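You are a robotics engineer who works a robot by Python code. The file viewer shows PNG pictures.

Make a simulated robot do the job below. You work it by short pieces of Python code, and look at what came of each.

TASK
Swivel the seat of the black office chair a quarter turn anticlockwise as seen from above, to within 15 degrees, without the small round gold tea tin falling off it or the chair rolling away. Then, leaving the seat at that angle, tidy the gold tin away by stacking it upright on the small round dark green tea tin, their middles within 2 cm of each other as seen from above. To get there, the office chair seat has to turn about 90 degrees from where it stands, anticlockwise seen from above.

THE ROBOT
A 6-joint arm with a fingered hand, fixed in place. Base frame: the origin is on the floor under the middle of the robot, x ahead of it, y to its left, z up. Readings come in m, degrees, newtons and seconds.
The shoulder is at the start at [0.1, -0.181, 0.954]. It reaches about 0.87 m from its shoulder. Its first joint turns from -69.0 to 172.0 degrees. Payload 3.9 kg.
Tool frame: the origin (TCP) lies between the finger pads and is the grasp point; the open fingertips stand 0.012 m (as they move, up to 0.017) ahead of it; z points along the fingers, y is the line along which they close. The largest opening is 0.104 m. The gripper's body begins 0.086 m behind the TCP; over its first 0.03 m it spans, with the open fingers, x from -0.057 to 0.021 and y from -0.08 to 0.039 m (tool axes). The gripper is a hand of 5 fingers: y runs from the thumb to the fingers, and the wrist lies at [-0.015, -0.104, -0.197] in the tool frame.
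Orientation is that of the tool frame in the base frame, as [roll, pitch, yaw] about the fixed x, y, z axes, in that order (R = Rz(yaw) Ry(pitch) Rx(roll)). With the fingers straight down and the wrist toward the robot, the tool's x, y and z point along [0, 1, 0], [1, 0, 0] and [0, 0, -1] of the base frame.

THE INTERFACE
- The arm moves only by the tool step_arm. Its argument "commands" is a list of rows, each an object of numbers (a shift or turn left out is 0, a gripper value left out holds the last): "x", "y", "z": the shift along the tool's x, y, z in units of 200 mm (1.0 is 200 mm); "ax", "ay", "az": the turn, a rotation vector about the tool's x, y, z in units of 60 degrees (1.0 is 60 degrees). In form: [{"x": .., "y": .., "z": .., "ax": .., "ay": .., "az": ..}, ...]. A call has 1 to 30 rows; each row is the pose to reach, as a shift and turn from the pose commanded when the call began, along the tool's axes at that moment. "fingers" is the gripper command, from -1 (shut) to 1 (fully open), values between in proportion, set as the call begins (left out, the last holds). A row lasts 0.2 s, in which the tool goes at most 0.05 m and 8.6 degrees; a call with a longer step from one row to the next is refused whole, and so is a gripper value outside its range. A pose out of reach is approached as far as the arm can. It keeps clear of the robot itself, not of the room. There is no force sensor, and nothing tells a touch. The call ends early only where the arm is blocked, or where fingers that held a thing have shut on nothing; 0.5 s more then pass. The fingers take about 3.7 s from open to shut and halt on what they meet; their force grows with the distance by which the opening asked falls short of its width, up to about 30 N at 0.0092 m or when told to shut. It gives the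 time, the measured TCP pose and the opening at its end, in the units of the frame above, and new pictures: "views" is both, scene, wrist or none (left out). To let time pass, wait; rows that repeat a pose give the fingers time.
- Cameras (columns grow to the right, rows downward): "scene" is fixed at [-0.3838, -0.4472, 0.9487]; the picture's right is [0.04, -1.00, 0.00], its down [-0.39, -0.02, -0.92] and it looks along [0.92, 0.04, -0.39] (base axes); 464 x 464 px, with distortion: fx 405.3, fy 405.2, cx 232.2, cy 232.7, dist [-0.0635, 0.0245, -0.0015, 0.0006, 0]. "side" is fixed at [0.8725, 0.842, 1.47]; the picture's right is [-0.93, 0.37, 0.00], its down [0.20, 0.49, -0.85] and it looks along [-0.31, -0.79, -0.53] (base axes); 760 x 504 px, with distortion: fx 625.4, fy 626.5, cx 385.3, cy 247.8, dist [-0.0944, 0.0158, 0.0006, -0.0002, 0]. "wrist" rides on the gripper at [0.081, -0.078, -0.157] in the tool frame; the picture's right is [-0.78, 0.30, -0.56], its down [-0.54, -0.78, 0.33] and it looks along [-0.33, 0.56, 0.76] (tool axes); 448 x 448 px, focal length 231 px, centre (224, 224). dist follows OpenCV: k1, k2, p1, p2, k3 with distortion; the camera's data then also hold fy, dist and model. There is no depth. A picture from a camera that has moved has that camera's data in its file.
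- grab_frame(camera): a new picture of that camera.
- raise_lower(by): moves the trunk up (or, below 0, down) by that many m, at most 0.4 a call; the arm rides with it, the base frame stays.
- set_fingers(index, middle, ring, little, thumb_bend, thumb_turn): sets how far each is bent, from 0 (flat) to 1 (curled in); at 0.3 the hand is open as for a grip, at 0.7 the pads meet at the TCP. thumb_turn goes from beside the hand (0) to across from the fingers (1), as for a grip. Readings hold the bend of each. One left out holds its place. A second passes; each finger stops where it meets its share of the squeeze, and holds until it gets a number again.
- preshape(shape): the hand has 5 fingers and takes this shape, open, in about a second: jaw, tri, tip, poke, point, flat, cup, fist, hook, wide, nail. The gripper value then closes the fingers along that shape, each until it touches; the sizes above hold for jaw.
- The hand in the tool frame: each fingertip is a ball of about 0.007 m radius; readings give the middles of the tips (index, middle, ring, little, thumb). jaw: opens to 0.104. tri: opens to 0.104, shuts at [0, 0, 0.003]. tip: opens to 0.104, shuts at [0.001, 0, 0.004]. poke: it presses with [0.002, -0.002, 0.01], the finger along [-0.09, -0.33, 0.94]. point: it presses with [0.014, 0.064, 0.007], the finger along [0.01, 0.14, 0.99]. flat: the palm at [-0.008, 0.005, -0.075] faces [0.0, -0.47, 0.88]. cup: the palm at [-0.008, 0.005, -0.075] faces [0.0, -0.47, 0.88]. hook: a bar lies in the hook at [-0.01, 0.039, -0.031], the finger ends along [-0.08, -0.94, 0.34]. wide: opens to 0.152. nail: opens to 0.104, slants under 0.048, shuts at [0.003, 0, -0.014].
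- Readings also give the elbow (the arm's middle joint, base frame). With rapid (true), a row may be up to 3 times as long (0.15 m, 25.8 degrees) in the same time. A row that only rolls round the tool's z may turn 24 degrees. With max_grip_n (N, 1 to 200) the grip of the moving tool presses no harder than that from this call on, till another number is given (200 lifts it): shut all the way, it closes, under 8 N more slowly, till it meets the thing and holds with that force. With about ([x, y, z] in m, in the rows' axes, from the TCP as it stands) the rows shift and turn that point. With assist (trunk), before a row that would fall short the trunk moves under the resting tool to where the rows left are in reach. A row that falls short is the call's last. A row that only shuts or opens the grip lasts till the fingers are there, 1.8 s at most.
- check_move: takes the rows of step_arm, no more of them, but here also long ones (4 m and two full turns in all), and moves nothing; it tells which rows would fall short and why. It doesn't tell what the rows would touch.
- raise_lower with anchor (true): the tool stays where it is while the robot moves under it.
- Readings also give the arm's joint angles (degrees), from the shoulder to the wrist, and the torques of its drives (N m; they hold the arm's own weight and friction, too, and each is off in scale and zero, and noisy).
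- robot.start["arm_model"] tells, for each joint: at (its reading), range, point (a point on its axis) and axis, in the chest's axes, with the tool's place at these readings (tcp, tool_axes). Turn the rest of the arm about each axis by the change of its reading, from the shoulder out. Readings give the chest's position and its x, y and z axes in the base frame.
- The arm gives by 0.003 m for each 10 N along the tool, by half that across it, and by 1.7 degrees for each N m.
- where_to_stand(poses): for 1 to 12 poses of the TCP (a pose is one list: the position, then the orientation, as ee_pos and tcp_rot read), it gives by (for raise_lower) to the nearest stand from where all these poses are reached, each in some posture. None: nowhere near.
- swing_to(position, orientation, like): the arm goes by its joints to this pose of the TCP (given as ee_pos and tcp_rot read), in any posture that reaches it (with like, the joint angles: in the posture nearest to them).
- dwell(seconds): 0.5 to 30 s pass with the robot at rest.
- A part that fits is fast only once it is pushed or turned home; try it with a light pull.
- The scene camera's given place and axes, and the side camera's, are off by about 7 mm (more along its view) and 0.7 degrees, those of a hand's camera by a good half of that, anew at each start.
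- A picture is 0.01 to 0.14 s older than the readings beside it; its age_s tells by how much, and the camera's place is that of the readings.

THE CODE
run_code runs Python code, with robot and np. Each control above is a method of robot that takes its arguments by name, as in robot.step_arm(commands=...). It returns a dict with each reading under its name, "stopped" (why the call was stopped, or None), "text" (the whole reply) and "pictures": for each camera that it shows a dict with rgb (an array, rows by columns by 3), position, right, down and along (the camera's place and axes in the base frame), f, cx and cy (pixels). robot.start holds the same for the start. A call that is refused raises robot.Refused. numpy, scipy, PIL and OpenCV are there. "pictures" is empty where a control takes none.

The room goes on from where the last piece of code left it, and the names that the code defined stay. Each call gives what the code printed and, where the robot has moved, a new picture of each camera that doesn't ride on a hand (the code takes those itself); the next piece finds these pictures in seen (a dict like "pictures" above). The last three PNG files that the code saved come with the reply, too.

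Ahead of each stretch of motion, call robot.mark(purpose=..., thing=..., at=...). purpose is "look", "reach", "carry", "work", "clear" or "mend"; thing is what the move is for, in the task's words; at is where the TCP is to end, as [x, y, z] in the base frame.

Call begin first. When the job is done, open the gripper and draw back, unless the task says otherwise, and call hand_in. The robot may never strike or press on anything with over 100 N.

Request:
begin()

```text
The code runs in /workdir/runs/start0.
t: 0.0
ee_pos: [0.5661, -0.2276, 0.7526]
tcp_rot: [180.0, -0.2, 90.1]
opening: 0.1036
shape: jaw
bend: [0.3, 0.3, 0.3, 0.3, 0.3, 0.97]
fingertips: [[0.0053, 0.0573, 0.0027], [-0.0115, 0.0592, 0.0042], [-0.0281, 0.0587, -0.0006], [-0.043, 0.0563, -0.0191], [0.0002, -0.059, 0.0017]]
joint angles: [-11.4, 146.8, 0.0, 128.5, 29.7, -23.4, 120.9]
joint torques: [13.04, 5.48, 0.94, -1.47, -0.24, -0.41, -0.04]
elbow: [0.2718, -0.3636, 1.1723]
trunk travel left (down, up): [-0.087, 0.37]
chest position: [0.0666, -0.0024, 0.9659]
chest axes: [[0.9368, 0.0008, -0.3499], [0.0002, 1.0, 0.0029], [0.3499, -0.0027, 0.9368]]
at 0 s; pictures: scene, side
```

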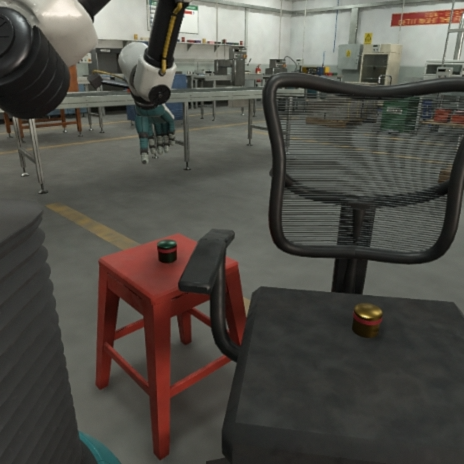

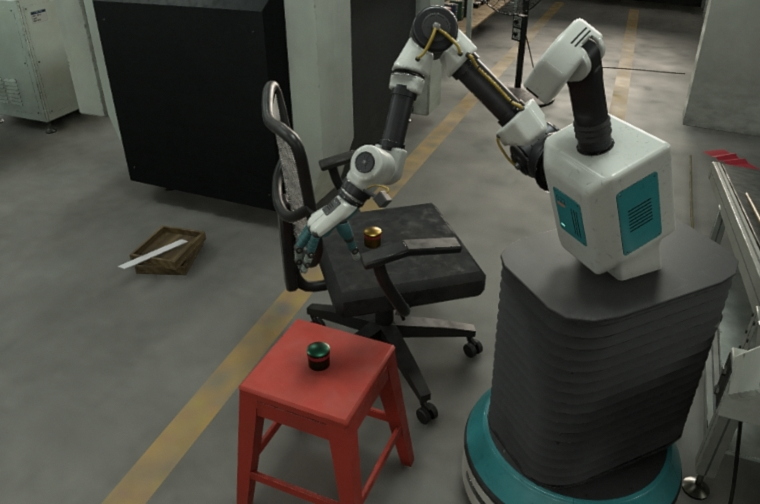

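```python
import cv2, json
from PIL import Image
s=robot.start
print({k:(v if k not in('pictures','text') else None) for k,v in s.items()})
for k,p in s['pictures'].items():
    print(k,{a:b for a,b in p.items() if a!='rgb'})
def save(p,name,sc=2,box=None):
    im=p['rgb'] if isinstance(p,dict) else p
    if box: im=im[box[1]:box[3],box[0]:box[2]]
    im=cv2.resize(np.ascontiguousarray(im),None,fx=sc,fy=sc,interpolation=cv2.INTER_CUBIC)
    Image.fromarray(im).save(name)
P0=s['pictures']
w=robot.grab_frame(camera='wrist')
print(w['text'])
W0=w['pictures']['wrist']
save(P0['scene'],'a.png',2.5);save(P0['side'],'b.png',2);save(W0,'c.png',2)
```

```text
{'stopped': None, 'text': None, 't': 0.0, 'ee_pos': [0.5661, -0.2276, 0.7526], 'tcp_rot': [180.0, -0.2, 90.1], 'opening': 0.1036, 'shape': 'jaw', 'bend': [0.3, 0.3, 0.3, 0.3, 0.3, 0.97], 'fingertips': [[0.0053, 0.0573, 0.0027], [-0.0115, 0.0592, 0.0042], [-0.0281, 0.0587, -0.0006], [-0.043, 0.0563, -0.0191], [0.0002, -0.059, 0.0017]], 'joint angles': [-11.4, 146.8, 0.0, 128.5, 29.7, -23.4, 120.9], 'joint torques': [13.04, 5.48, 0.94, -1.47, -0.24, -0.41, -0.04], 'elbow': [0.2718, -0.3636, 1.1723], 'trunk travel left (down, up)': [-0.087, 0.37], 'chest position': [0.0666, -0.0024, 0.9659], 'chest axes': [[0.9368, 0.0008, -0.3499], [0.0002, 1.0, 0.0029], [0.3499, -0.0027, 0.9368]], 'pictures': None, 'arm_model': {'at': [-11.42, 146.8, 0.0, 128.47, 29.75, -23.37, 120.88], 'range': [[-66.0, 170.0], [-23.0, 147.0], [0.0, 0.0], [2.0, 144.0], [-164.0, 164.0], [-115.0, 115.0], [-172.0, 172.0]], 'point': [[0.0365, -0.1089, 0.0005], [0.0365, -0.1786, 0.0007], [0.0526, -0.2327, 0.0823], [0.1195, -0.3592, 0.267], [0.2062, -0.3391, 0.2182], [0.372, -0.2376, 0.126], [0.4185, -0.2377, 0.0966]], 'axis': [[-0.001, -1.0, 0.0027], [-0.9808, 0.0015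, 0.1949], [0.0, 0.0, 0.0], [0.1076, 0.8381, 0.5348], [0.6668, 0.3382, -0.6641], [0.4593, 0.5153, 0.7236], [0.8449, -0.0019, -0.5349]], 'slides': [False, False, False, False, False, False, False], 'tcp': [0.5393, -0.2231, -0.0217], 'tool_axes': [[0.0004, 1.0, -0.003], [0.9357, 0.0007, 0.3529], [0.3529, -0.0029, -0.9357]]}}
scene {'position': array([-0.3838, -0.4472,  0.9487]), 'right': array([ 0.0415, -0.9991,  0.    ]), 'down': array([-0.3853, -0.016 , -0.9227]), 'along': array([ 0.9219,  0.0383, -0.3856]), 'f': 405.3, 'cx': 232.2, 'cy': 232.7, 'fy': 405.2, 'dist': array([-0.0635,  0.0245, -0.0015,  0.0006,  0.    ]), 'model': 'radial', 'age_s': 0.024}
wrist {'position': array([ 0.4875, -0.1467,  0.911 ]), 'right': array([ 0.2962, -0.7778,  0.5543]), 'down': array([-0.7776, -0.5335, -0.3329]), 'along': array([ 0.5546, -0.3324, -0.7629]), 'f': 230.7, 'cx': 224.0, 'cy': 224.0, 'age_s': 0.018}
side {'position': array([0.8725, 0.842 , 1.47  ]), 'right': array([-0.9292,  0.3695,  0.    ]), 'down': array([ 0.1951,  0.4907, -0.8492]), 'along': array([-0.3138, -0.7891, -0.5281]), 'f': 625.4, 'cx': 385.3, 'cy': 247.8, 'fy': 626.5, 'dist': array([-0.0944,  0.0158,  0.0006, -0.0002,  0.    ]), 'model': 'radial', 'age_s': 0.041}
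taken
at 0 s; pictures: a.png, b.png, c.png
```

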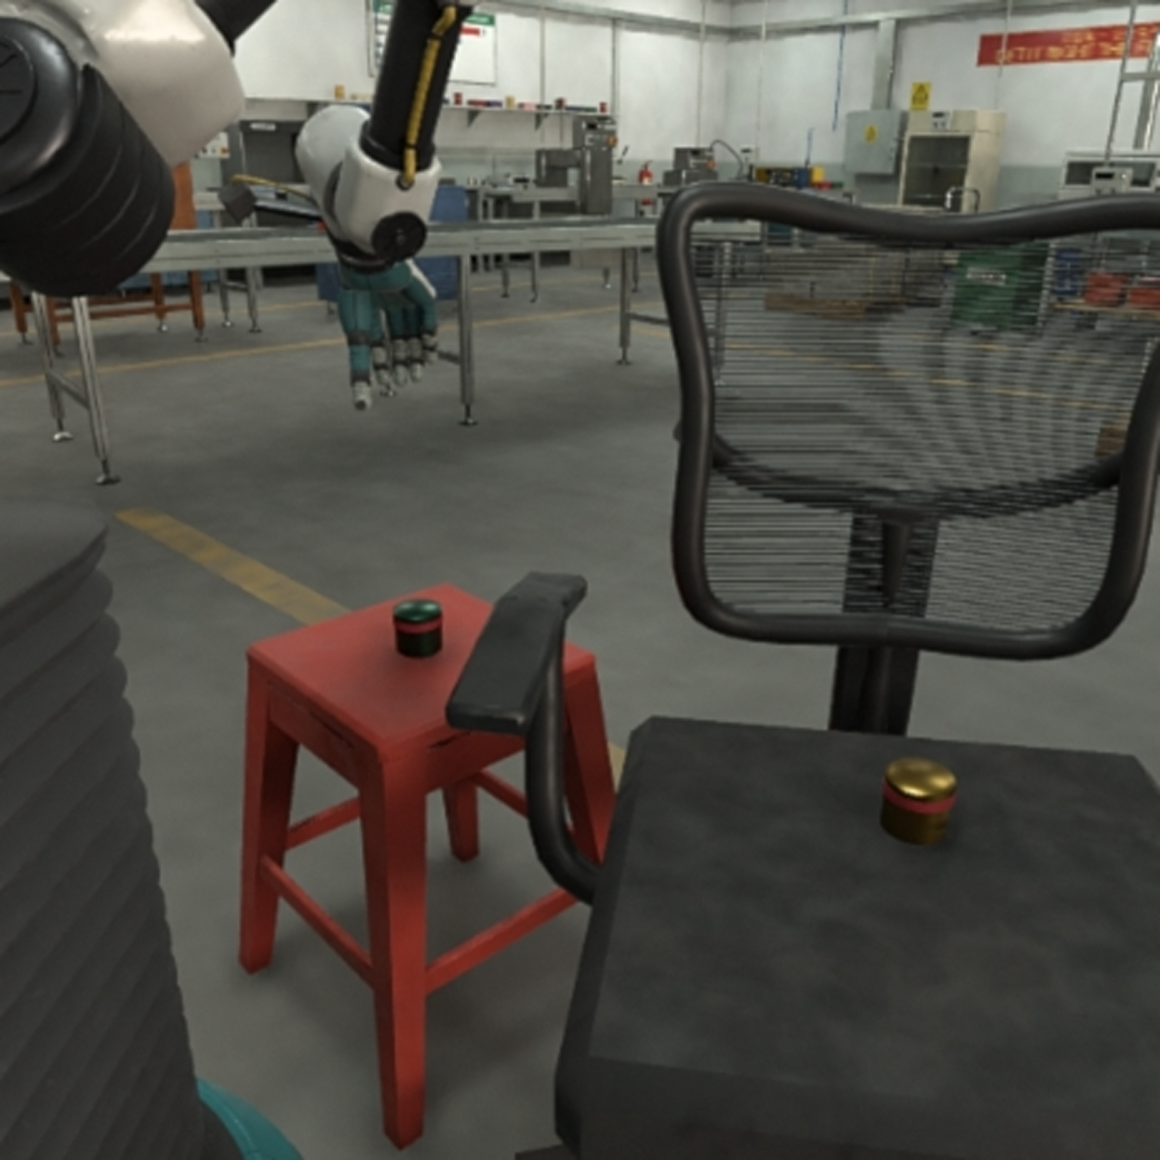

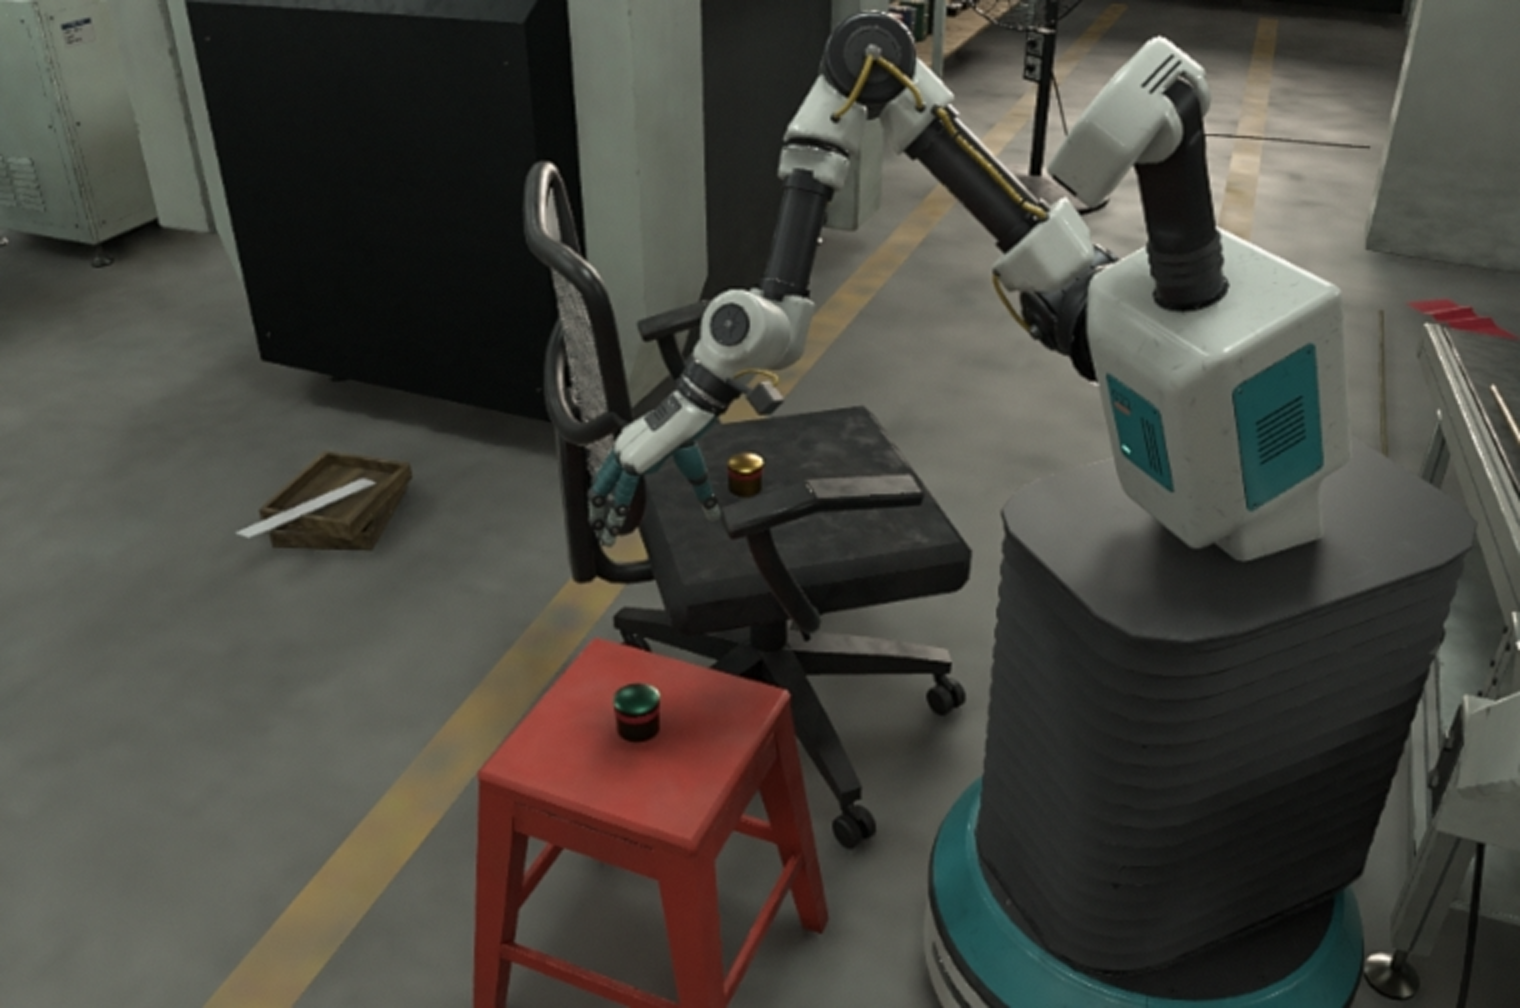

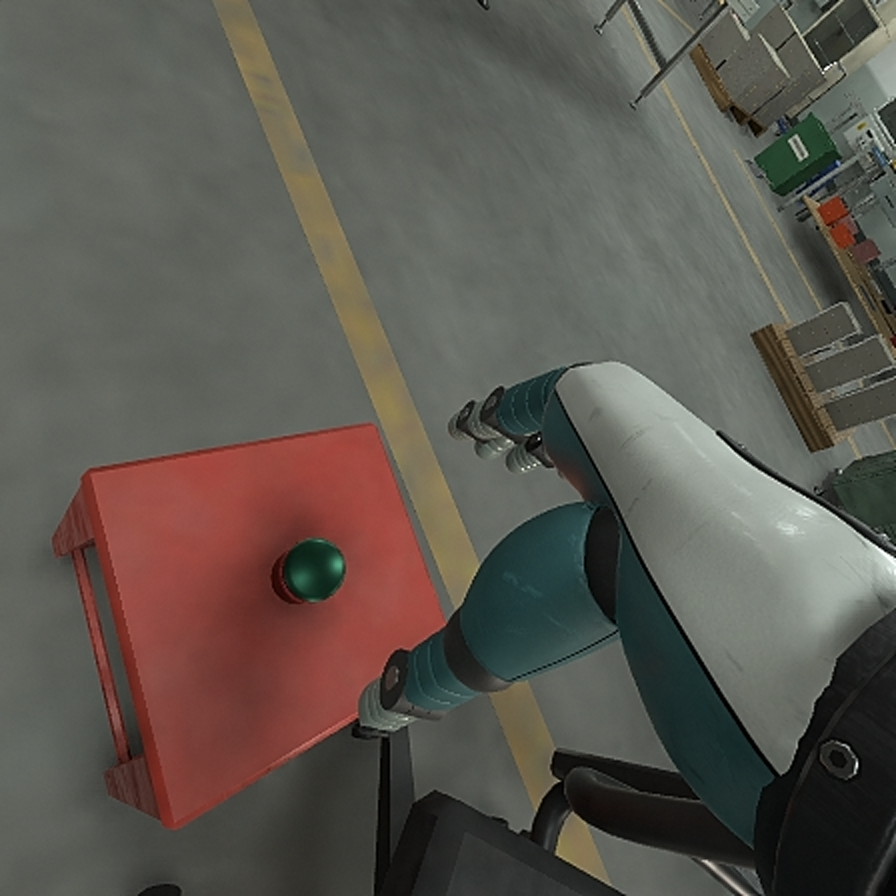

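```python
from scipy.spatial.transform import Rotation as Ro
from scipy.optimize import least_squares
def K(p): return np.array([[p['f'],0,p['cx']],[0,p.get('fy',p['f']),p['cy']],[0,0,1.]])
def D(p): return np.array(p.get('dist',np.zeros(5)),float)
def Rc(p): return np.array([p['right'],p['down'],p['along']])
def ray(p,uv):
    n=cv2.undistortPoints(np.array([[uv]],float),K(p),D(p))[0,0]
    d=Rc(p).T@np.array([n[0],n[1],1]);return np.array(p['position']),d/np.linalg.norm(d)
def proj(p,X):
    X=np.atleast_2d(np.array(X,float));c=(X-p['position'])@Rc(p).T
    return cv2.projectPoints(c,np.zeros(3),np.zeros(3),K(p),D(p))[0][:,0]
def tri(*obs):
    A=np.zeros((3,3));b=np.zeros(3)
    for p,uv in obs:
        o,d=ray(p,uv);M=np.eye(3)-np.outer(d,d);A+=M;b+=M@o
    X=np.linalg.solve(A,b)
    return X,[np.round(proj(p,X)[0]-uv,1) for p,uv in obs]
def onz(p,uv,z):
    o,d=ray(p,uv);return o+d*(z-o[2])/d[2]
def zoom(p,name,box,sc=5,g=1.0,step=20,pts=None):
    im=p['rgb'][box[1]:box[3],box[0]:box[2]].astype(float)/255
    im=(im**g*255).astype(np.uint8)
    im=cv2.resize(im,None,fx=sc,fy=sc,interpolation=cv2.INTER_CUBIC)
    for u in range((box[0]//step+1)*step,box[2],step):
        x=int((u-box[0]+.5)*sc);cv2.line(im,(x,0),(x,10),(255,255,0),1);cv2.putText(im,str(u),(x-12,22),0,.4,(255,255,0),1)
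        for v in range((box[1]//step+1)*step,box[3],step):
            cv2.circle(im,(x,int((v-box[1]+.5)*sc)),1,(255,255,0),-1)
    for v in range((box[1]//step+1)*step,box[3],step):
        y=int((v-box[1]+.5)*sc);cv2.line(im,(0,y),(10,y),(255,255,0),1);cv2.putText(im,str(v),(12,y+4),0,.4,(255,255,0),1)
    if pts is not None:
        for q in proj(p,pts):
            if np.all(np.abs(q)<5000): cv2.circle(im,(int((q[0]-box[0]+.5)*sc),int((q[1]-box[1]+.5)*sc)),2,(0,255,255),-1)
    Image.fromarray(im).save(name)
zoom(P0['scene'],'a.png',(80,200,464,464),4,.6)
zoom(P0['side'],'b.png',(250,130,510,440),4,.55)
zoom(W0,'c.png',(0,190,448,448),3,.6)
```

```text
at 0 s; pictures: a.png, b.png, c.png
```

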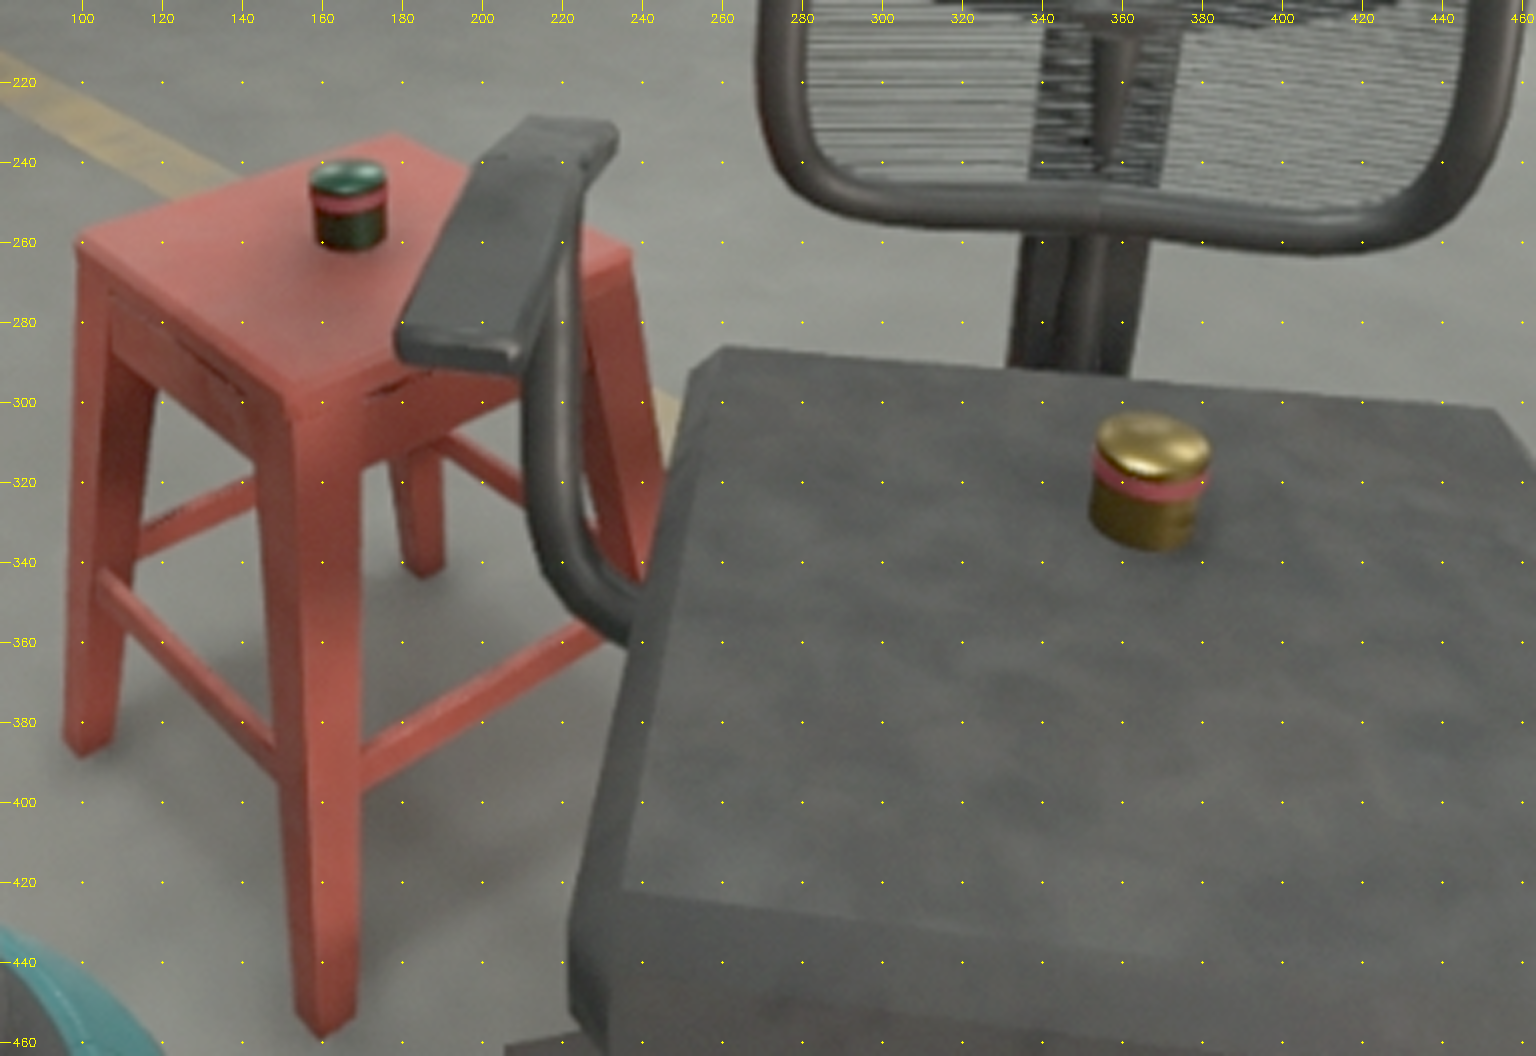

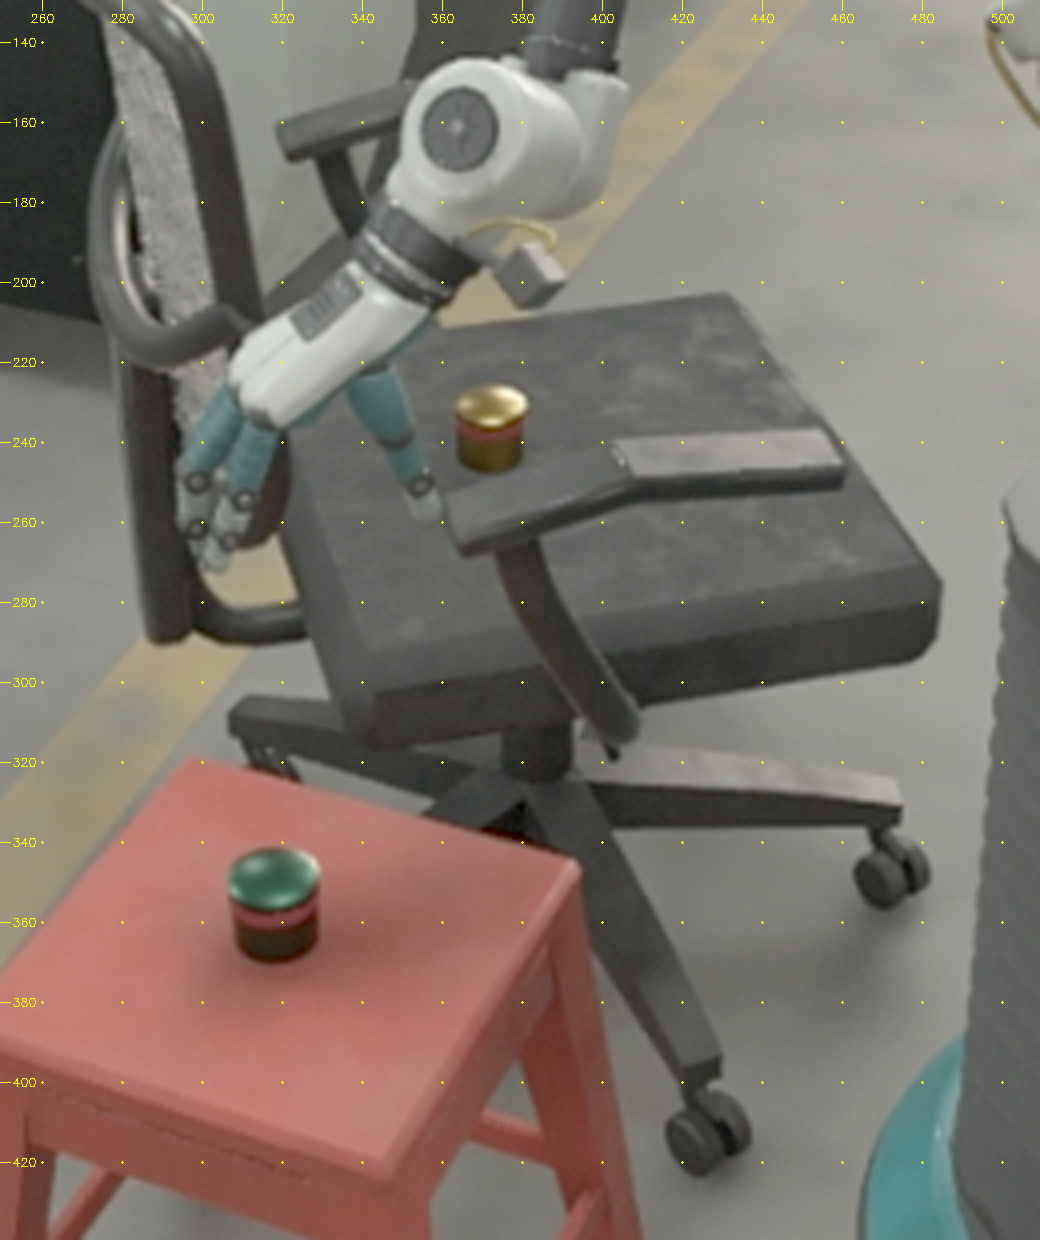

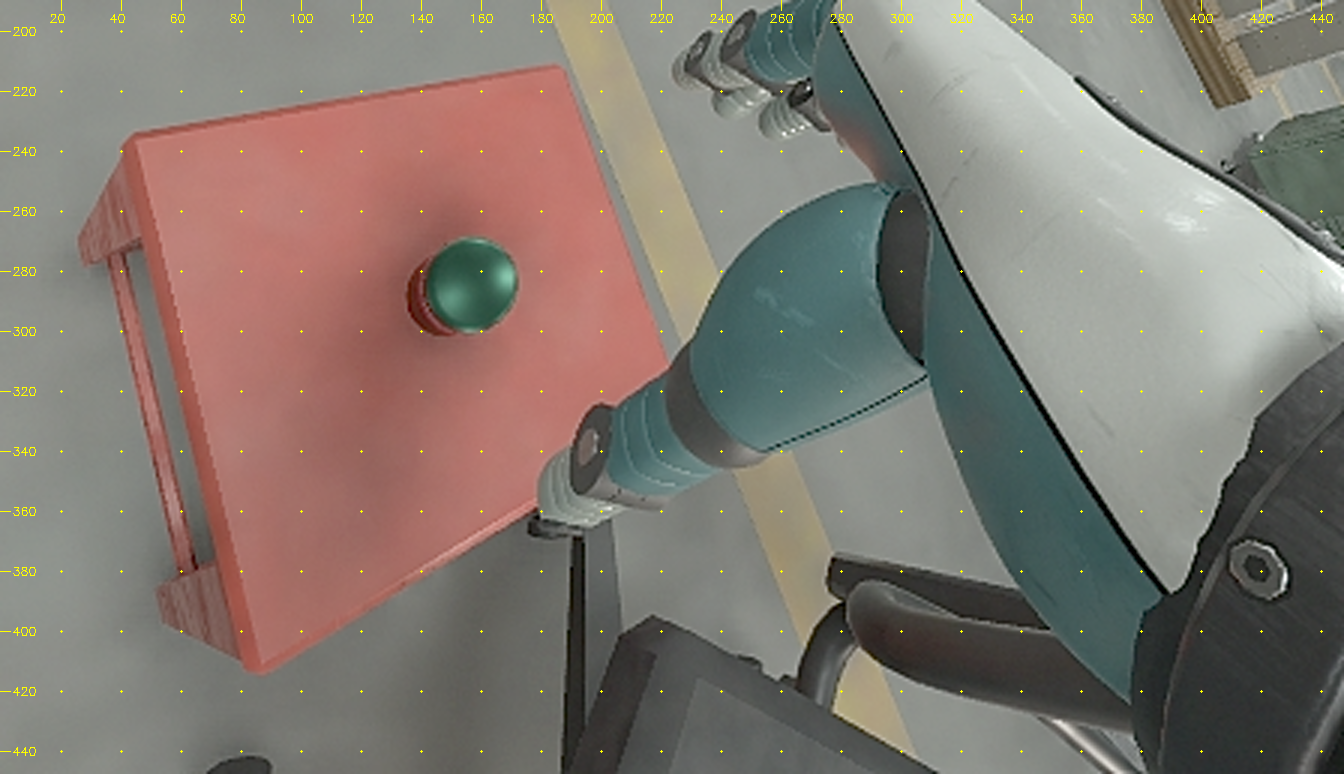

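```python
np.set_printoptions(precision=4,suppress=True)
A,B=P0['scene'],P0['side']
def T(n,*o):
    X,r=tri(*o);print(n,X,r);return X
T('green top',(A,(166.3,243.5)),(B,(318,349)),(W0,(157,284.5)))
T('green top AB',(A,(166.3,243.5)),(B,(318,349)))
T('gold top',(A,(367.7,310.7)),(B,(372.3,230.7)))
T('stool c1',(A,(153,299)),(B,(393,344.5)),(W0,(86,413)))
T('stool c2',(A,(99,259.5)),(B,(346,421)),(W0,(44,235)))
T('stool c3',(A,(178,232.5)),(B,(240,387)),(W0,(186,212)))
T('stool c4',(A,(237,261.5)),(B,(297,319)))
T('seat back-left top',(A,(260.5,286)),(B,(343,292)),(W0,(232.5,416)))
T('seat front-left top',(A,(235,421)),(B,(474,270)))
T('arm front outer',(A,(179,281)),(B,(460,246)))
T('arm front inner',(A,(208,283)),(B,(455,237)))
T('arm back outer',(A,(212,229)),(B,(365,264)))
T('arm back inner',(A,(233,230)),(B,(360,253)))
T('arm kink outer',(A,(197,243)),(B,(408,249)))
T('arm kink inner',(A,(222,243)),(B,(402,239)))
for z in (.48,.5,.52):
    print(z,[onz(A,u,z) for u in [(260.5,286),(453,302),(235,421)]],[onz(B,u,z) for u in [(343,292),(474,270),(425,203)]])
print('wheels',[onz(B,u,.028) for u in [(426,413),(472,348)]])
print('leg ends',[onz(B,u,.09) for u in [(424,394),(471,327),(311,306)]])
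for z in(.12,.15,.18,.2): print(onz(B,(383.5,320),z))
zoom(P0['scene'],'a.png',(240,50,464,320),4,.6)
zoom(P0['side'],'b.png',(230,60,420,320),4,.55)
```

```text
green top [ 0.6002 -0.2394  0.505 ] [array([ 3.8, -0.8]), array([4.2, 0.4]), array([-1.5, -5. ])]
green top AB [ 0.6071 -0.2332  0.5057] [array([ 2. , -2.1]), array([2.1, 2.6])]
gold top [ 0.3014 -0.691   0.5062] [array([ 2.3, -3. ]), array([1.2, 2.2])]
stool c1 [ 0.4075 -0.2429  0.4547] [array([ 4.7, -2.1]), array([4.9, 0.5]), array([-0.7, -6.6])]
stool c2 [ 0.599  -0.0484  0.454 ] [array([ 3.8, -1. ]), array([4.2, 1.7]), array([-1.2, -3.1])]
stool c3 [ 0.7919 -0.236   0.4549] [array([ 3. , -0.1]), array([3.3, 0.3]), array([-1.3, -3.7])]
stool c4 [ 0.6109 -0.4239  0.4539] [array([ 1.8, -2.2]), array([1.7, 2.4])]
seat back-left top [ 0.4586 -0.4878  0.4659] [array([ 3.5, -2.1]), array([ 3.3, -0.5]), array([-3.2, -5.8])]
seat front-left top [ 0.0737 -0.4431  0.4574] [array([ 7. , -7.3]), array([4. , 3.3])]
arm front outer [ 0.1908 -0.3422  0.6278] [array([ 3.4, -3.4]), array([2.1, 2.2])]
arm front inner [ 0.183  -0.3888  0.6283] [array([ 2.5, -2.7]), array([1.4, 1.7])]
arm back outer [ 0.4404 -0.372   0.6167] [array([ 1.6, -2. ]), array([1.2, 1.9])]
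arm back inner [ 0.4359 -0.4192  0.6184] [array([ 2. , -2.6]), array([1.5, 2.4])]
arm kink outer [ 0.3277 -0.3572  0.6378] [array([ 3.8, -4.4]), array([2.7, 3.6])]
arm kink inner [ 0.3245 -0.4049  0.6397] [array([ 3.5, -4.3]), array([2.3, 3.4])]
0.48 [array([ 0.4239, -0.4783,  0.48  ]), array([ 0.3684, -0.8919,  0.48  ]), array([ 0.0389, -0.4336,  0.48  ])] [array([ 0.4733, -0.4702,  0.48  ]), array([ 0.0941, -0.4334,  0.48  ]), array([ 0.053 , -0.8544,  0.48  ])]
0.5 [array([ 0.3894, -0.477 ,  0.5   ]), array([ 0.3363, -0.8729,  0.5   ]), array([ 0.0209, -0.4341,  0.5   ])] [array([ 0.4814, -0.4437,  0.5   ]), array([ 0.1098, -0.4076,  0.5   ]), array([ 0.0696, -0.8201,  0.5   ])]
0.52 [array([ 0.3549, -0.4757,  0.52  ]), array([ 0.3042, -0.8539,  0.52  ]), array([ 0.0028, -0.4347,  0.52  ])] [array([ 0.4894, -0.4172,  0.52  ]), array([ 0.1255, -0.3819,  0.52  ]), array([ 0.0862, -0.7858,  0.52  ])]
wheels [array([ 0.2545, -0.3726,  0.028 ]), array([-0.0213, -0.5879,  0.028 ])]
leg ends [array([ 0.2542, -0.3933,  0.09  ]), array([-0.0322, -0.6255,  0.09  ]), array([ 0.4519, -0.9478,  0.09  ])]
[ 0.2501 -0.7398  0.12  ]
[ 0.264  -0.7046  0.15  ]
[ 0.2778 -0.6695  0.18  ]
[ 0.287 -0.646  0.2  ]
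at 0 s; pictures: a.png, b.png
```

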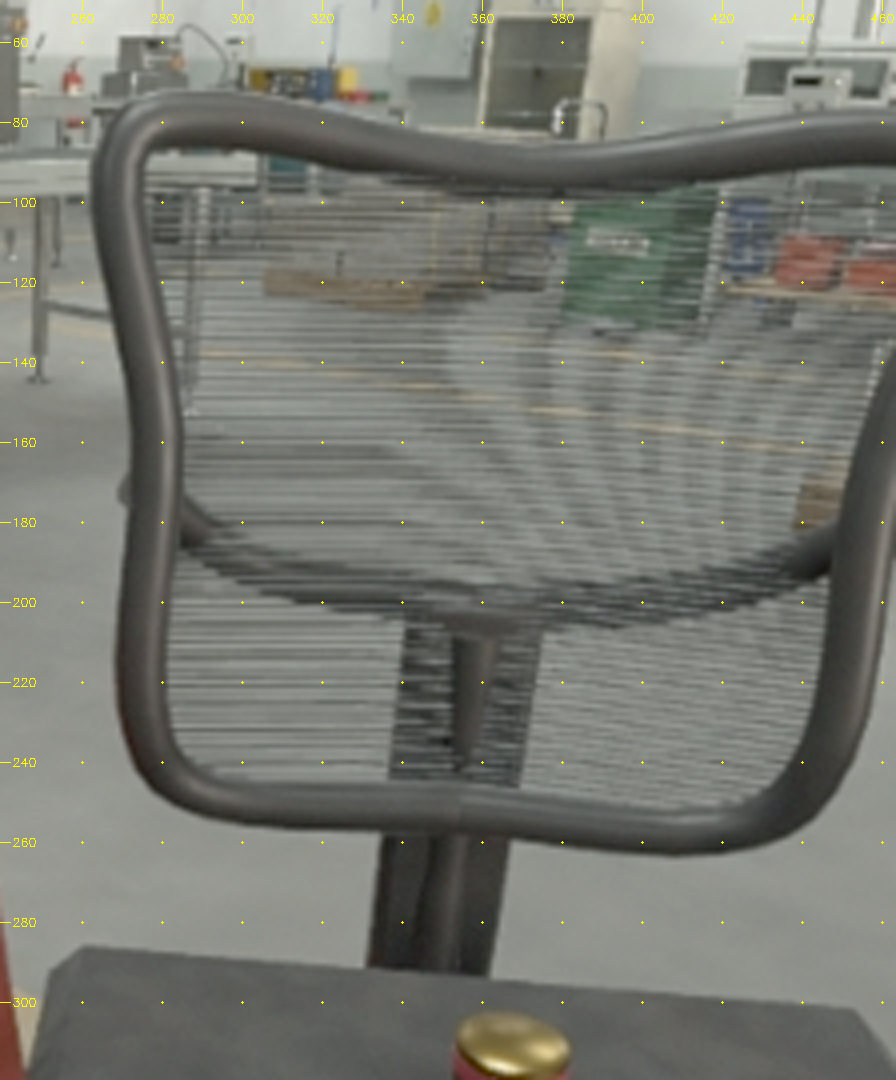

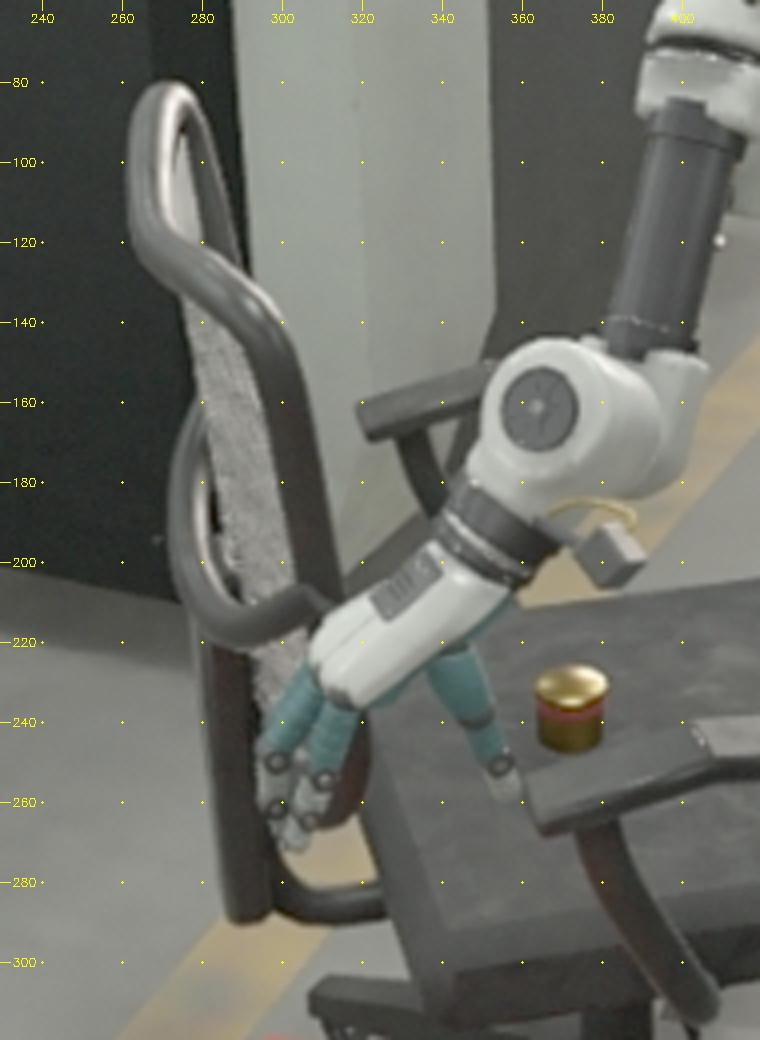

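```python
def Rt(r): return Ro.from_euler('xyz',r['tcp_rot'],degrees=True).as_matrix()
def tips(r): return np.array(r['ee_pos'])+np.array(r['fingertips'])@Rt(r).T
AM=s['arm_model']
def fk_chest(q):
    R=np.eye(3);t=np.zeros(3);pts=[];axs=[];Ts=[]
    for i in range(7):
        a=np.array(AM['axis'][i]);p=np.array(AM['point'][i])
        pts.append(R@p+t);axs.append(R@a)
        if np.linalg.norm(a)>0:
            Ri=Ro.from_rotvec(a/np.linalg.norm(a)*np.radians(q[i]-AM['at'][i])).as_matrix()
            t=t+R@(p-Ri@p);R=R@Ri
        Ts.append((R,t))
    return R@np.array(AM['tcp'])+t,R@np.array(AM['tool_axes']).T,np.array(pts),np.array(axs)
def fk(q,ch):
    cp,cR=ch
    p,R,pts,axs=fk_chest(q)
    return cp+cR@p,cR@R,cp+pts@cR.T,axs@cR.T
def chest(r): return np.array(r['chest position']),np.array(r['chest axes']).T
p,R,pts,axs=fk(s['joint angles'],chest(s));print(p,R,pts,axs,sep='\n')
tp=tips(s)
print(proj(A,tp),proj(B,tp),proj(W0,tp))
zoom(A,'a.png',(80,20,200,180),7,.7,10,np.vstack([tp,pts,W0['position']]))
zoom(B,'b.png',(280,130,420,285),7,.7,10,np.vstack([tp,pts,W0['position']]))
zoom(B,'c.png',(340,0,760,504),2.5,.7,20,np.vstack([tp,pts,W0['position'],s['chest position']]))
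```

```text
[ 0.5641 -0.2249  0.7563]
[[-0.0009  1.      0.0037]
 [ 1.      0.0009 -0.0004]
 [-0.0004  0.0037 -1.0001]]
[[ 0.1009 -0.1113  0.9533]
 [ 0.101  -0.181   0.9533]
 [ 0.1446 -0.2353  1.0239]
 [ 0.2718 -0.3622  1.1732]
 [ 0.336  -0.3419  1.0972]
 [ 0.459  -0.2399  0.9531]
 [ 0.4923 -0.2399  0.9094]]
[[-0.0002 -1.     -0.    ]
 [-0.8508  0.0002  0.5255]
 [ 0.      0.      0.    ]
 [ 0.2879  0.8367  0.4659]
 [ 0.3922  0.3408 -0.8544]
 [ 0.6829  0.5145  0.5187]
 [ 0.6047  0.0002 -0.7964]]
[[159.3625 149.7686]
 [166.1582 150.2642]
 [172.567  148.4458]
 [177.9732 141.2409]
 [150.9076 159.4987]] [[307.4919 267.4158]
 [304.4906 264.0944]
 [302.4596 258.1562]
 [301.0731 247.055 ]
 [359.2993 254.6188]] [[233.9986 211.8422]
 [246.4004 220.2145]
 [261.5151 227.8242]
 [285.225  231.8311]
 [195.0033 341.1224]]
at 0 s; pictures: a.png, b.png, c.png
```

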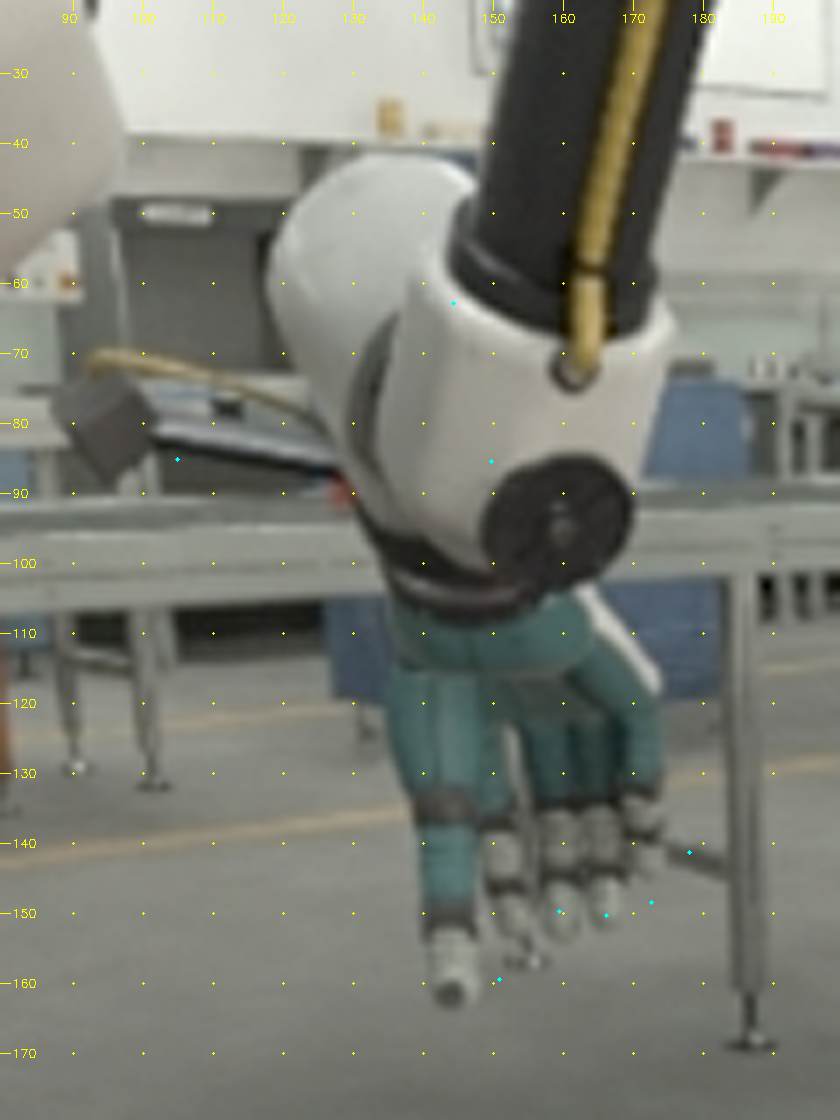

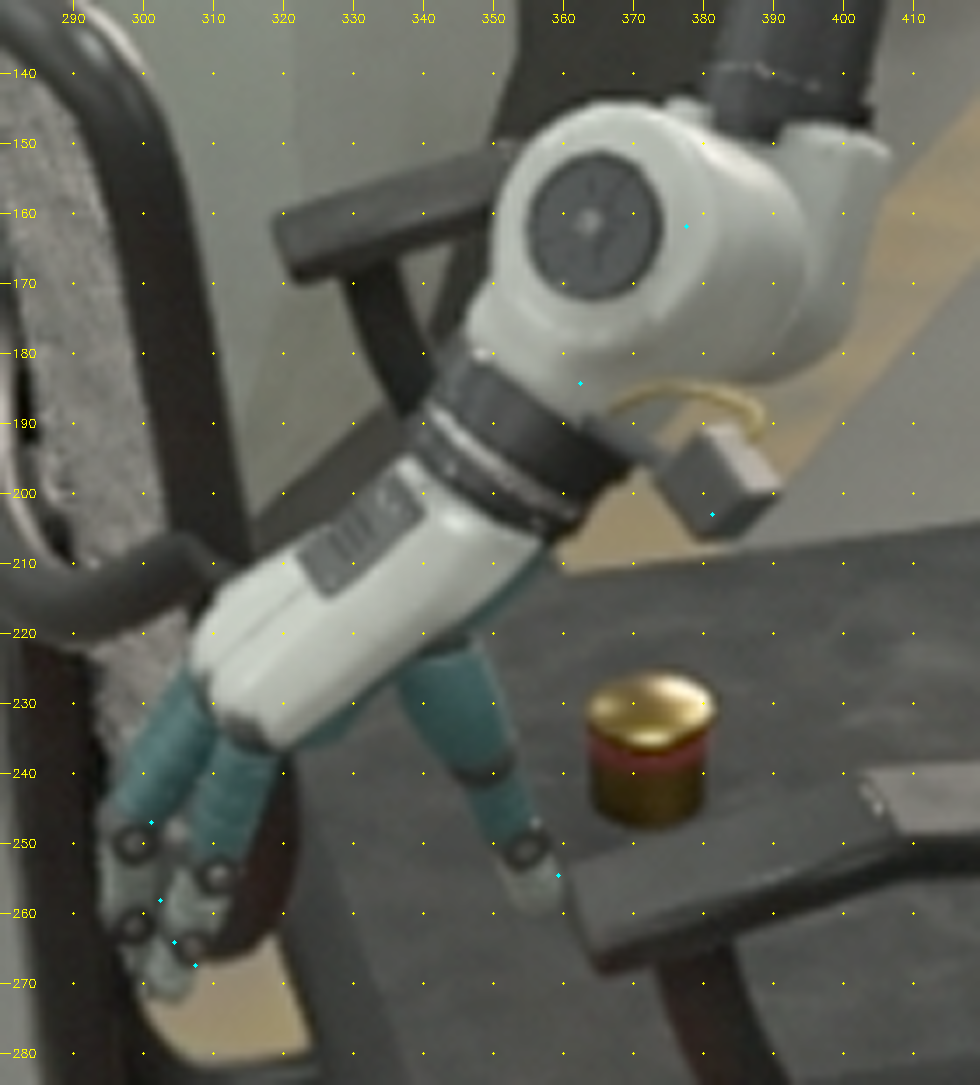

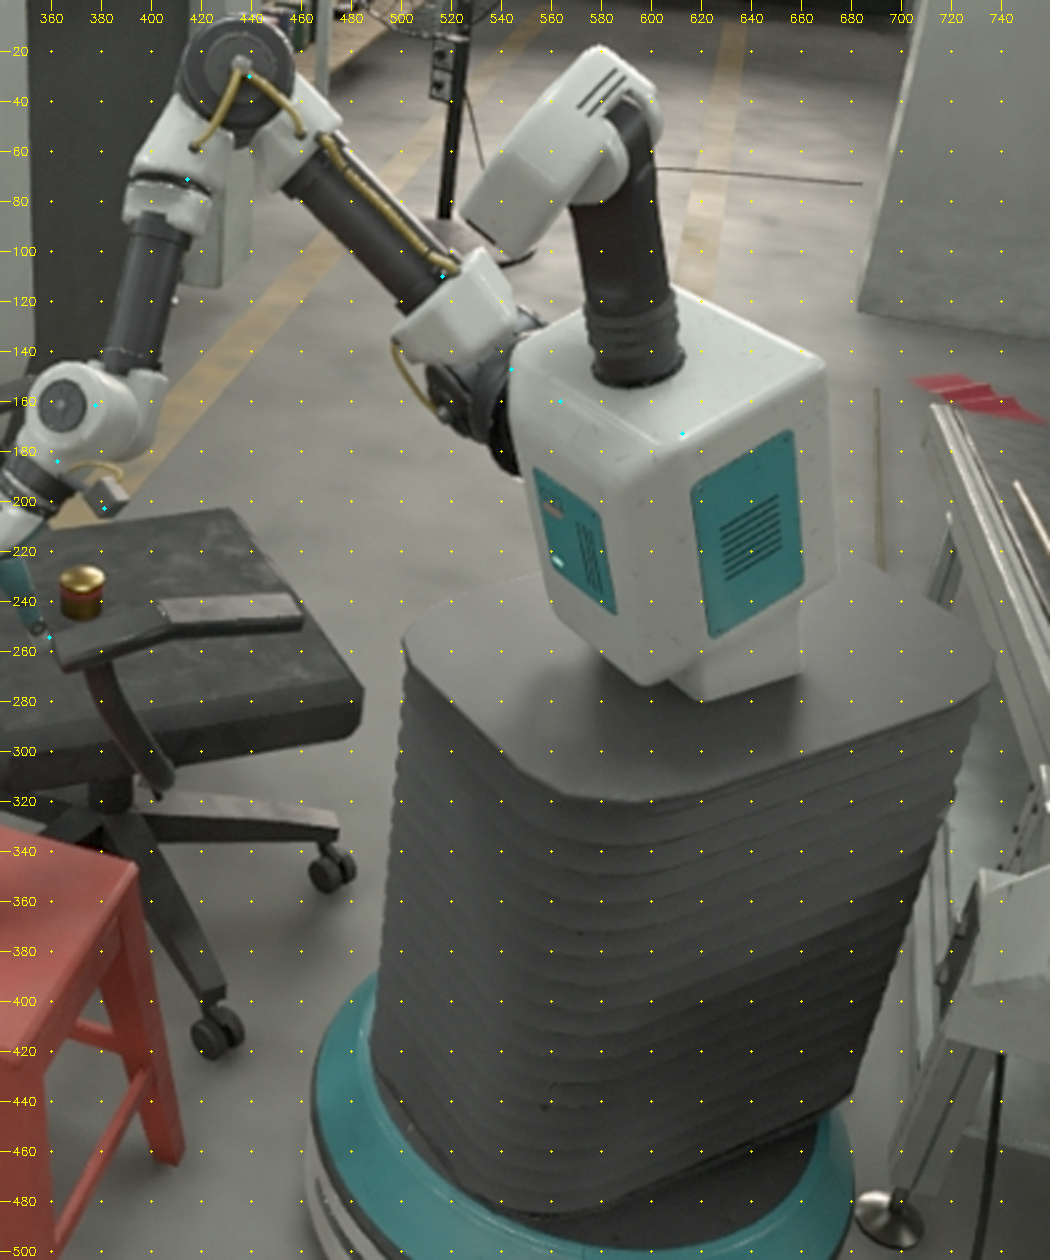

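```python
def corr(p,x):
    q=dict(p);R=Rc(p);R2=Ro.from_rotvec(x[:3]).as_matrix()@R
    q['position']=np.array(p['position'])+R.T@x[3:6];q['right'],q['down'],q['along']=R2;return q
# observations: (camkind, picture, uv)
a=lambda u,v:(0,A,np.array([u,v]));b=lambda u,v:(1,B,np.array([u,v]));w0=lambda u,v:(2,W0,np.array([u,v]))
feat={'green':[a(166.3,243.5),b(318,349),w0(157,284.5)],'gold':[a(367.7,310.7),b(372.3,230.7)],
'c1':[a(153,299),b(393,344.5),w0(86,413)],'c2':[a(99,259.5),b(346,421),w0(44,235)],'c3':[a(178,232.5),b(240,387),w0(186,212)],'c4':[a(237,261.5),b(297,319)],
'sbl':[a(260.5,286),b(343,292),w0(232.5,416)],'afo':[a(179,281),b(460,246)],'afi':[a(208,283),b(455,237)],'abo':[a(212,229),b(365,264)],'abi':[a(233,230),b(360,253)],
'foot1':[a(160,459),b(413.5,463)]}
feat.pop('foot1')
known=[(tp[0],a(152.8,150.5)),(tp[1],a(159.6,151)),(tp[2],a(166,148.8)),(tp[3],a(171.7,141.7)),(tp[4],a(144,160)),(tp[0],b(304,269.5)),(tp[4],b(356,256.7)),(tp[0],w0(231,212)),(tp[1],w0(243.5,221.5)),(tp[2],w0(259,229.5))]
def BA(feat,known):
    names=list(feat);X0=np.array([tri(*[(o[1],o[2]) for o in feat[n]])[0] for n in names])
    sig=np.array([.008,.008,.008,.006,.006,.01]*2+[.005,.005,.005,.003,.003,.005])
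    def f(x):
        c=x[:18].reshape(3,6);X=x[18:].reshape(-1,3);r=[x[:18]/sig]
        for n,Xi in zip(names,X):
            for k,p,uv in feat[n]: r.append((proj(corr(p,c[k]),Xi)[0]-uv)/.8)
        for Xi,(k,p,uv) in known: r.append((proj(corr(p,c[k]),Xi)[0]-uv)/(2. if k==2 else .8))
        return np.concatenate(r)
    so=least_squares(f,np.r_[np.zeros(18),X0.ravel()],loss='soft_l1')
    c=so.x[:18].reshape(3,6);print(c,so.cost)
    X=dict(zip(names,so.x[18:].reshape(-1,3)))
    for n in names: print(n,X[n],[np.round(proj(corr(p,c[k]),X[n])[0]-uv,1) for k,p,uv in feat[n]])
    print([np.round(proj(corr(p,c[k]),Xi)[0]-uv,1) for Xi,(k,p,uv) in known])
    return c,X
CC,XF=BA(feat,known)
A2,B2,W2=corr(A,CC[0]),corr(B,CC[1]),corr(W0,CC[2])
print('feet',[onz(A2,u,0) for u in [(160,459),(99.5,389),(185,344)]],onz(B2,(411,466),0))
for z in (.46,.47):
    print(z,[onz(A2,u,z) for u in [(260.5,286),(453,302),(235,421)]],[onz(B2,u,z) for u in [(343,292),(474,270),(425,203)]])
print('wheels',[onz(B2,u,.028) for u in [(426,413),(472,348)]])
for z in (.08,.09,.1): print('leg ends',[onz(B2,u,z) for u in [(424,394),(474,327),(309,305)]])
T('back top corner',(A2,(272,83)),(B2,(292,137)))
T('back bottom corner',(A2,(280,243)),(B2,(314,260)),(W2,(290,393)))
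T('back brace join',(A2,(273,172)),(B2,(309,211)))
print('col top',[onz(B2,u,.75) for u in [(501,255),(511,241),(549,309),(570,318),(600,320),(730,275),(738,262)]],onz(A2,(42,208),.75))
```

```text
[[-0.0007 -0.0092  0.0051  0.0074 -0.0024  0.002 ]
 [-0.0021 -0.0055 -0.0016  0.0003 -0.0014 -0.002 ]
 [-0.002  -0.0008 -0.0017  0.0025 -0.0006  0.0049]] 8.184886480972425
green [ 0.5987 -0.2479  0.5054] [array([0.1, 0.2]), array([ 0.4, -0.1]), array([ 0.1, -0.3])]
gold [ 0.2902 -0.6985  0.5122] [array([ 0.2, -0.2]), array([0.2, 0.5])]
c1 [ 0.4063 -0.2506  0.4541] [array([ 0.4, -0.4]), array([0.8, 0.4]), array([ 0.1, -0. ])]
c2 [ 0.599  -0.0569  0.4553] [array([-0.3, -0.8]), array([-0.3,  0.4]), array([0. , 0.7])]
c3 [ 0.7903 -0.2456  0.4547] [array([-0.3,  1. ]), array([-0.1, -0.4]), array([ 0.1, -0.3])]
c4 [ 0.6024 -0.4374  0.4558] [array([ 0.1, -0.1]), array([0.1, 0.1])]
sbl [ 0.4564 -0.4969  0.4659] [array([ 0.3, -0.1]), array([-0.5, -0.6]), array([-0.9,  0. ])]
afo [ 0.1804 -0.3529  0.6308] [array([ 0.1, -0.1]), array([0.1, 0.1])]
afi [ 0.1725 -0.3994  0.6325] [array([-0.3,  0.3]), array([-0.4, -0.6])]
abo [ 0.4303 -0.3847  0.6188] [array([-0.2,  0.3]), array([-0.2, -0.3])]
abi [ 0.4254 -0.4312  0.6207] [array([ 0.2, -0.3]), array([0.2, 0.4])]
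[array([ 0. , -0.2]), array([ 0.1, -0.1]), array([0.1, 0.3]), array([-0.2,  0.2]), array([-0.1,  0.1]), array([0., 0.]), array([-0.2, -0.1]), array([0.4, 0.6]), array([ 0.7, -0.4]), array([ 0.6, -0.6])]
feet [array([ 0.3434, -0.2474,  0.    ]), array([ 0.5818, -0.0065,  0.    ]), array([ 0.8226, -0.2464,  0.    ])] [ 0.3575 -0.2278  0.    ]
0.46 [array([ 0.4661, -0.4967,  0.46  ]), array([ 0.4108, -0.9332,  0.46  ]), array([ 0.0622, -0.4472,  0.46  ])] [array([ 0.4537, -0.5016,  0.46  ]), array([ 0.0644, -0.4628,  0.46  ]), array([ 0.0194, -0.8957,  0.46  ])]
0.47 [array([ 0.4488, -0.4959,  0.47  ]), array([ 0.3946, -0.9235,  0.47  ]), array([ 0.0532, -0.4473,  0.47  ])] [array([ 0.4578, -0.4884,  0.47  ]), array([ 0.0724, -0.4499,  0.47  ]), array([ 0.0278, -0.8786,  0.47  ])]
wheels [array([ 0.2424, -0.3747,  0.028 ]), array([-0.0361, -0.5902,  0.028 ])]
leg ends [array([ 0.2375, -0.4046,  0.08  ]), array([-0.0639, -0.6349,  0.08  ]), array([ 0.4394, -0.9755,  0.08  ])]
leg ends [array([ 0.242 , -0.3956,  0.09  ]), array([-0.0572, -0.6242,  0.09  ]), array([ 0.4425, -0.9624,  0.09  ])]
leg ends [array([ 0.2466, -0.3867,  0.1   ]), array([-0.0504, -0.6136,  0.1   ]), array([ 0.4456, -0.9493,  0.1   ])]
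back top corner [ 0.5592 -0.5112  0.9199] [array([ 1.1, -2.7]), array([0.5, 2.6])]
back bottom corner [ 0.5193 -0.5438  0.5532] [array([ 0.7, -1.2]), array([-0.2,  0.7]), array([-0.9,  1. ])]
back brace join [ 0.5298 -0.5175  0.7219] [array([-0.2,  0.3]), array([-0.1, -0.3])]
col top [array([ 0.2132, -0.1181,  0.75  ]), array([ 0.1618, -0.1604,  0.75  ]), array([0.2274, 0.0831, 0.75  ]), array([0.2065, 0.1216, 0.75  ]), array([0.1575, 0.1485, 0.75  ]), array([-0.2006,  0.133 ,  0.75  ]), array([-0.259 ,  0.1024,  0.75  ])] [ 0.1793 -0.1496  0.75  ]
at 0 s; pictures: none, as the robot has not moved
```

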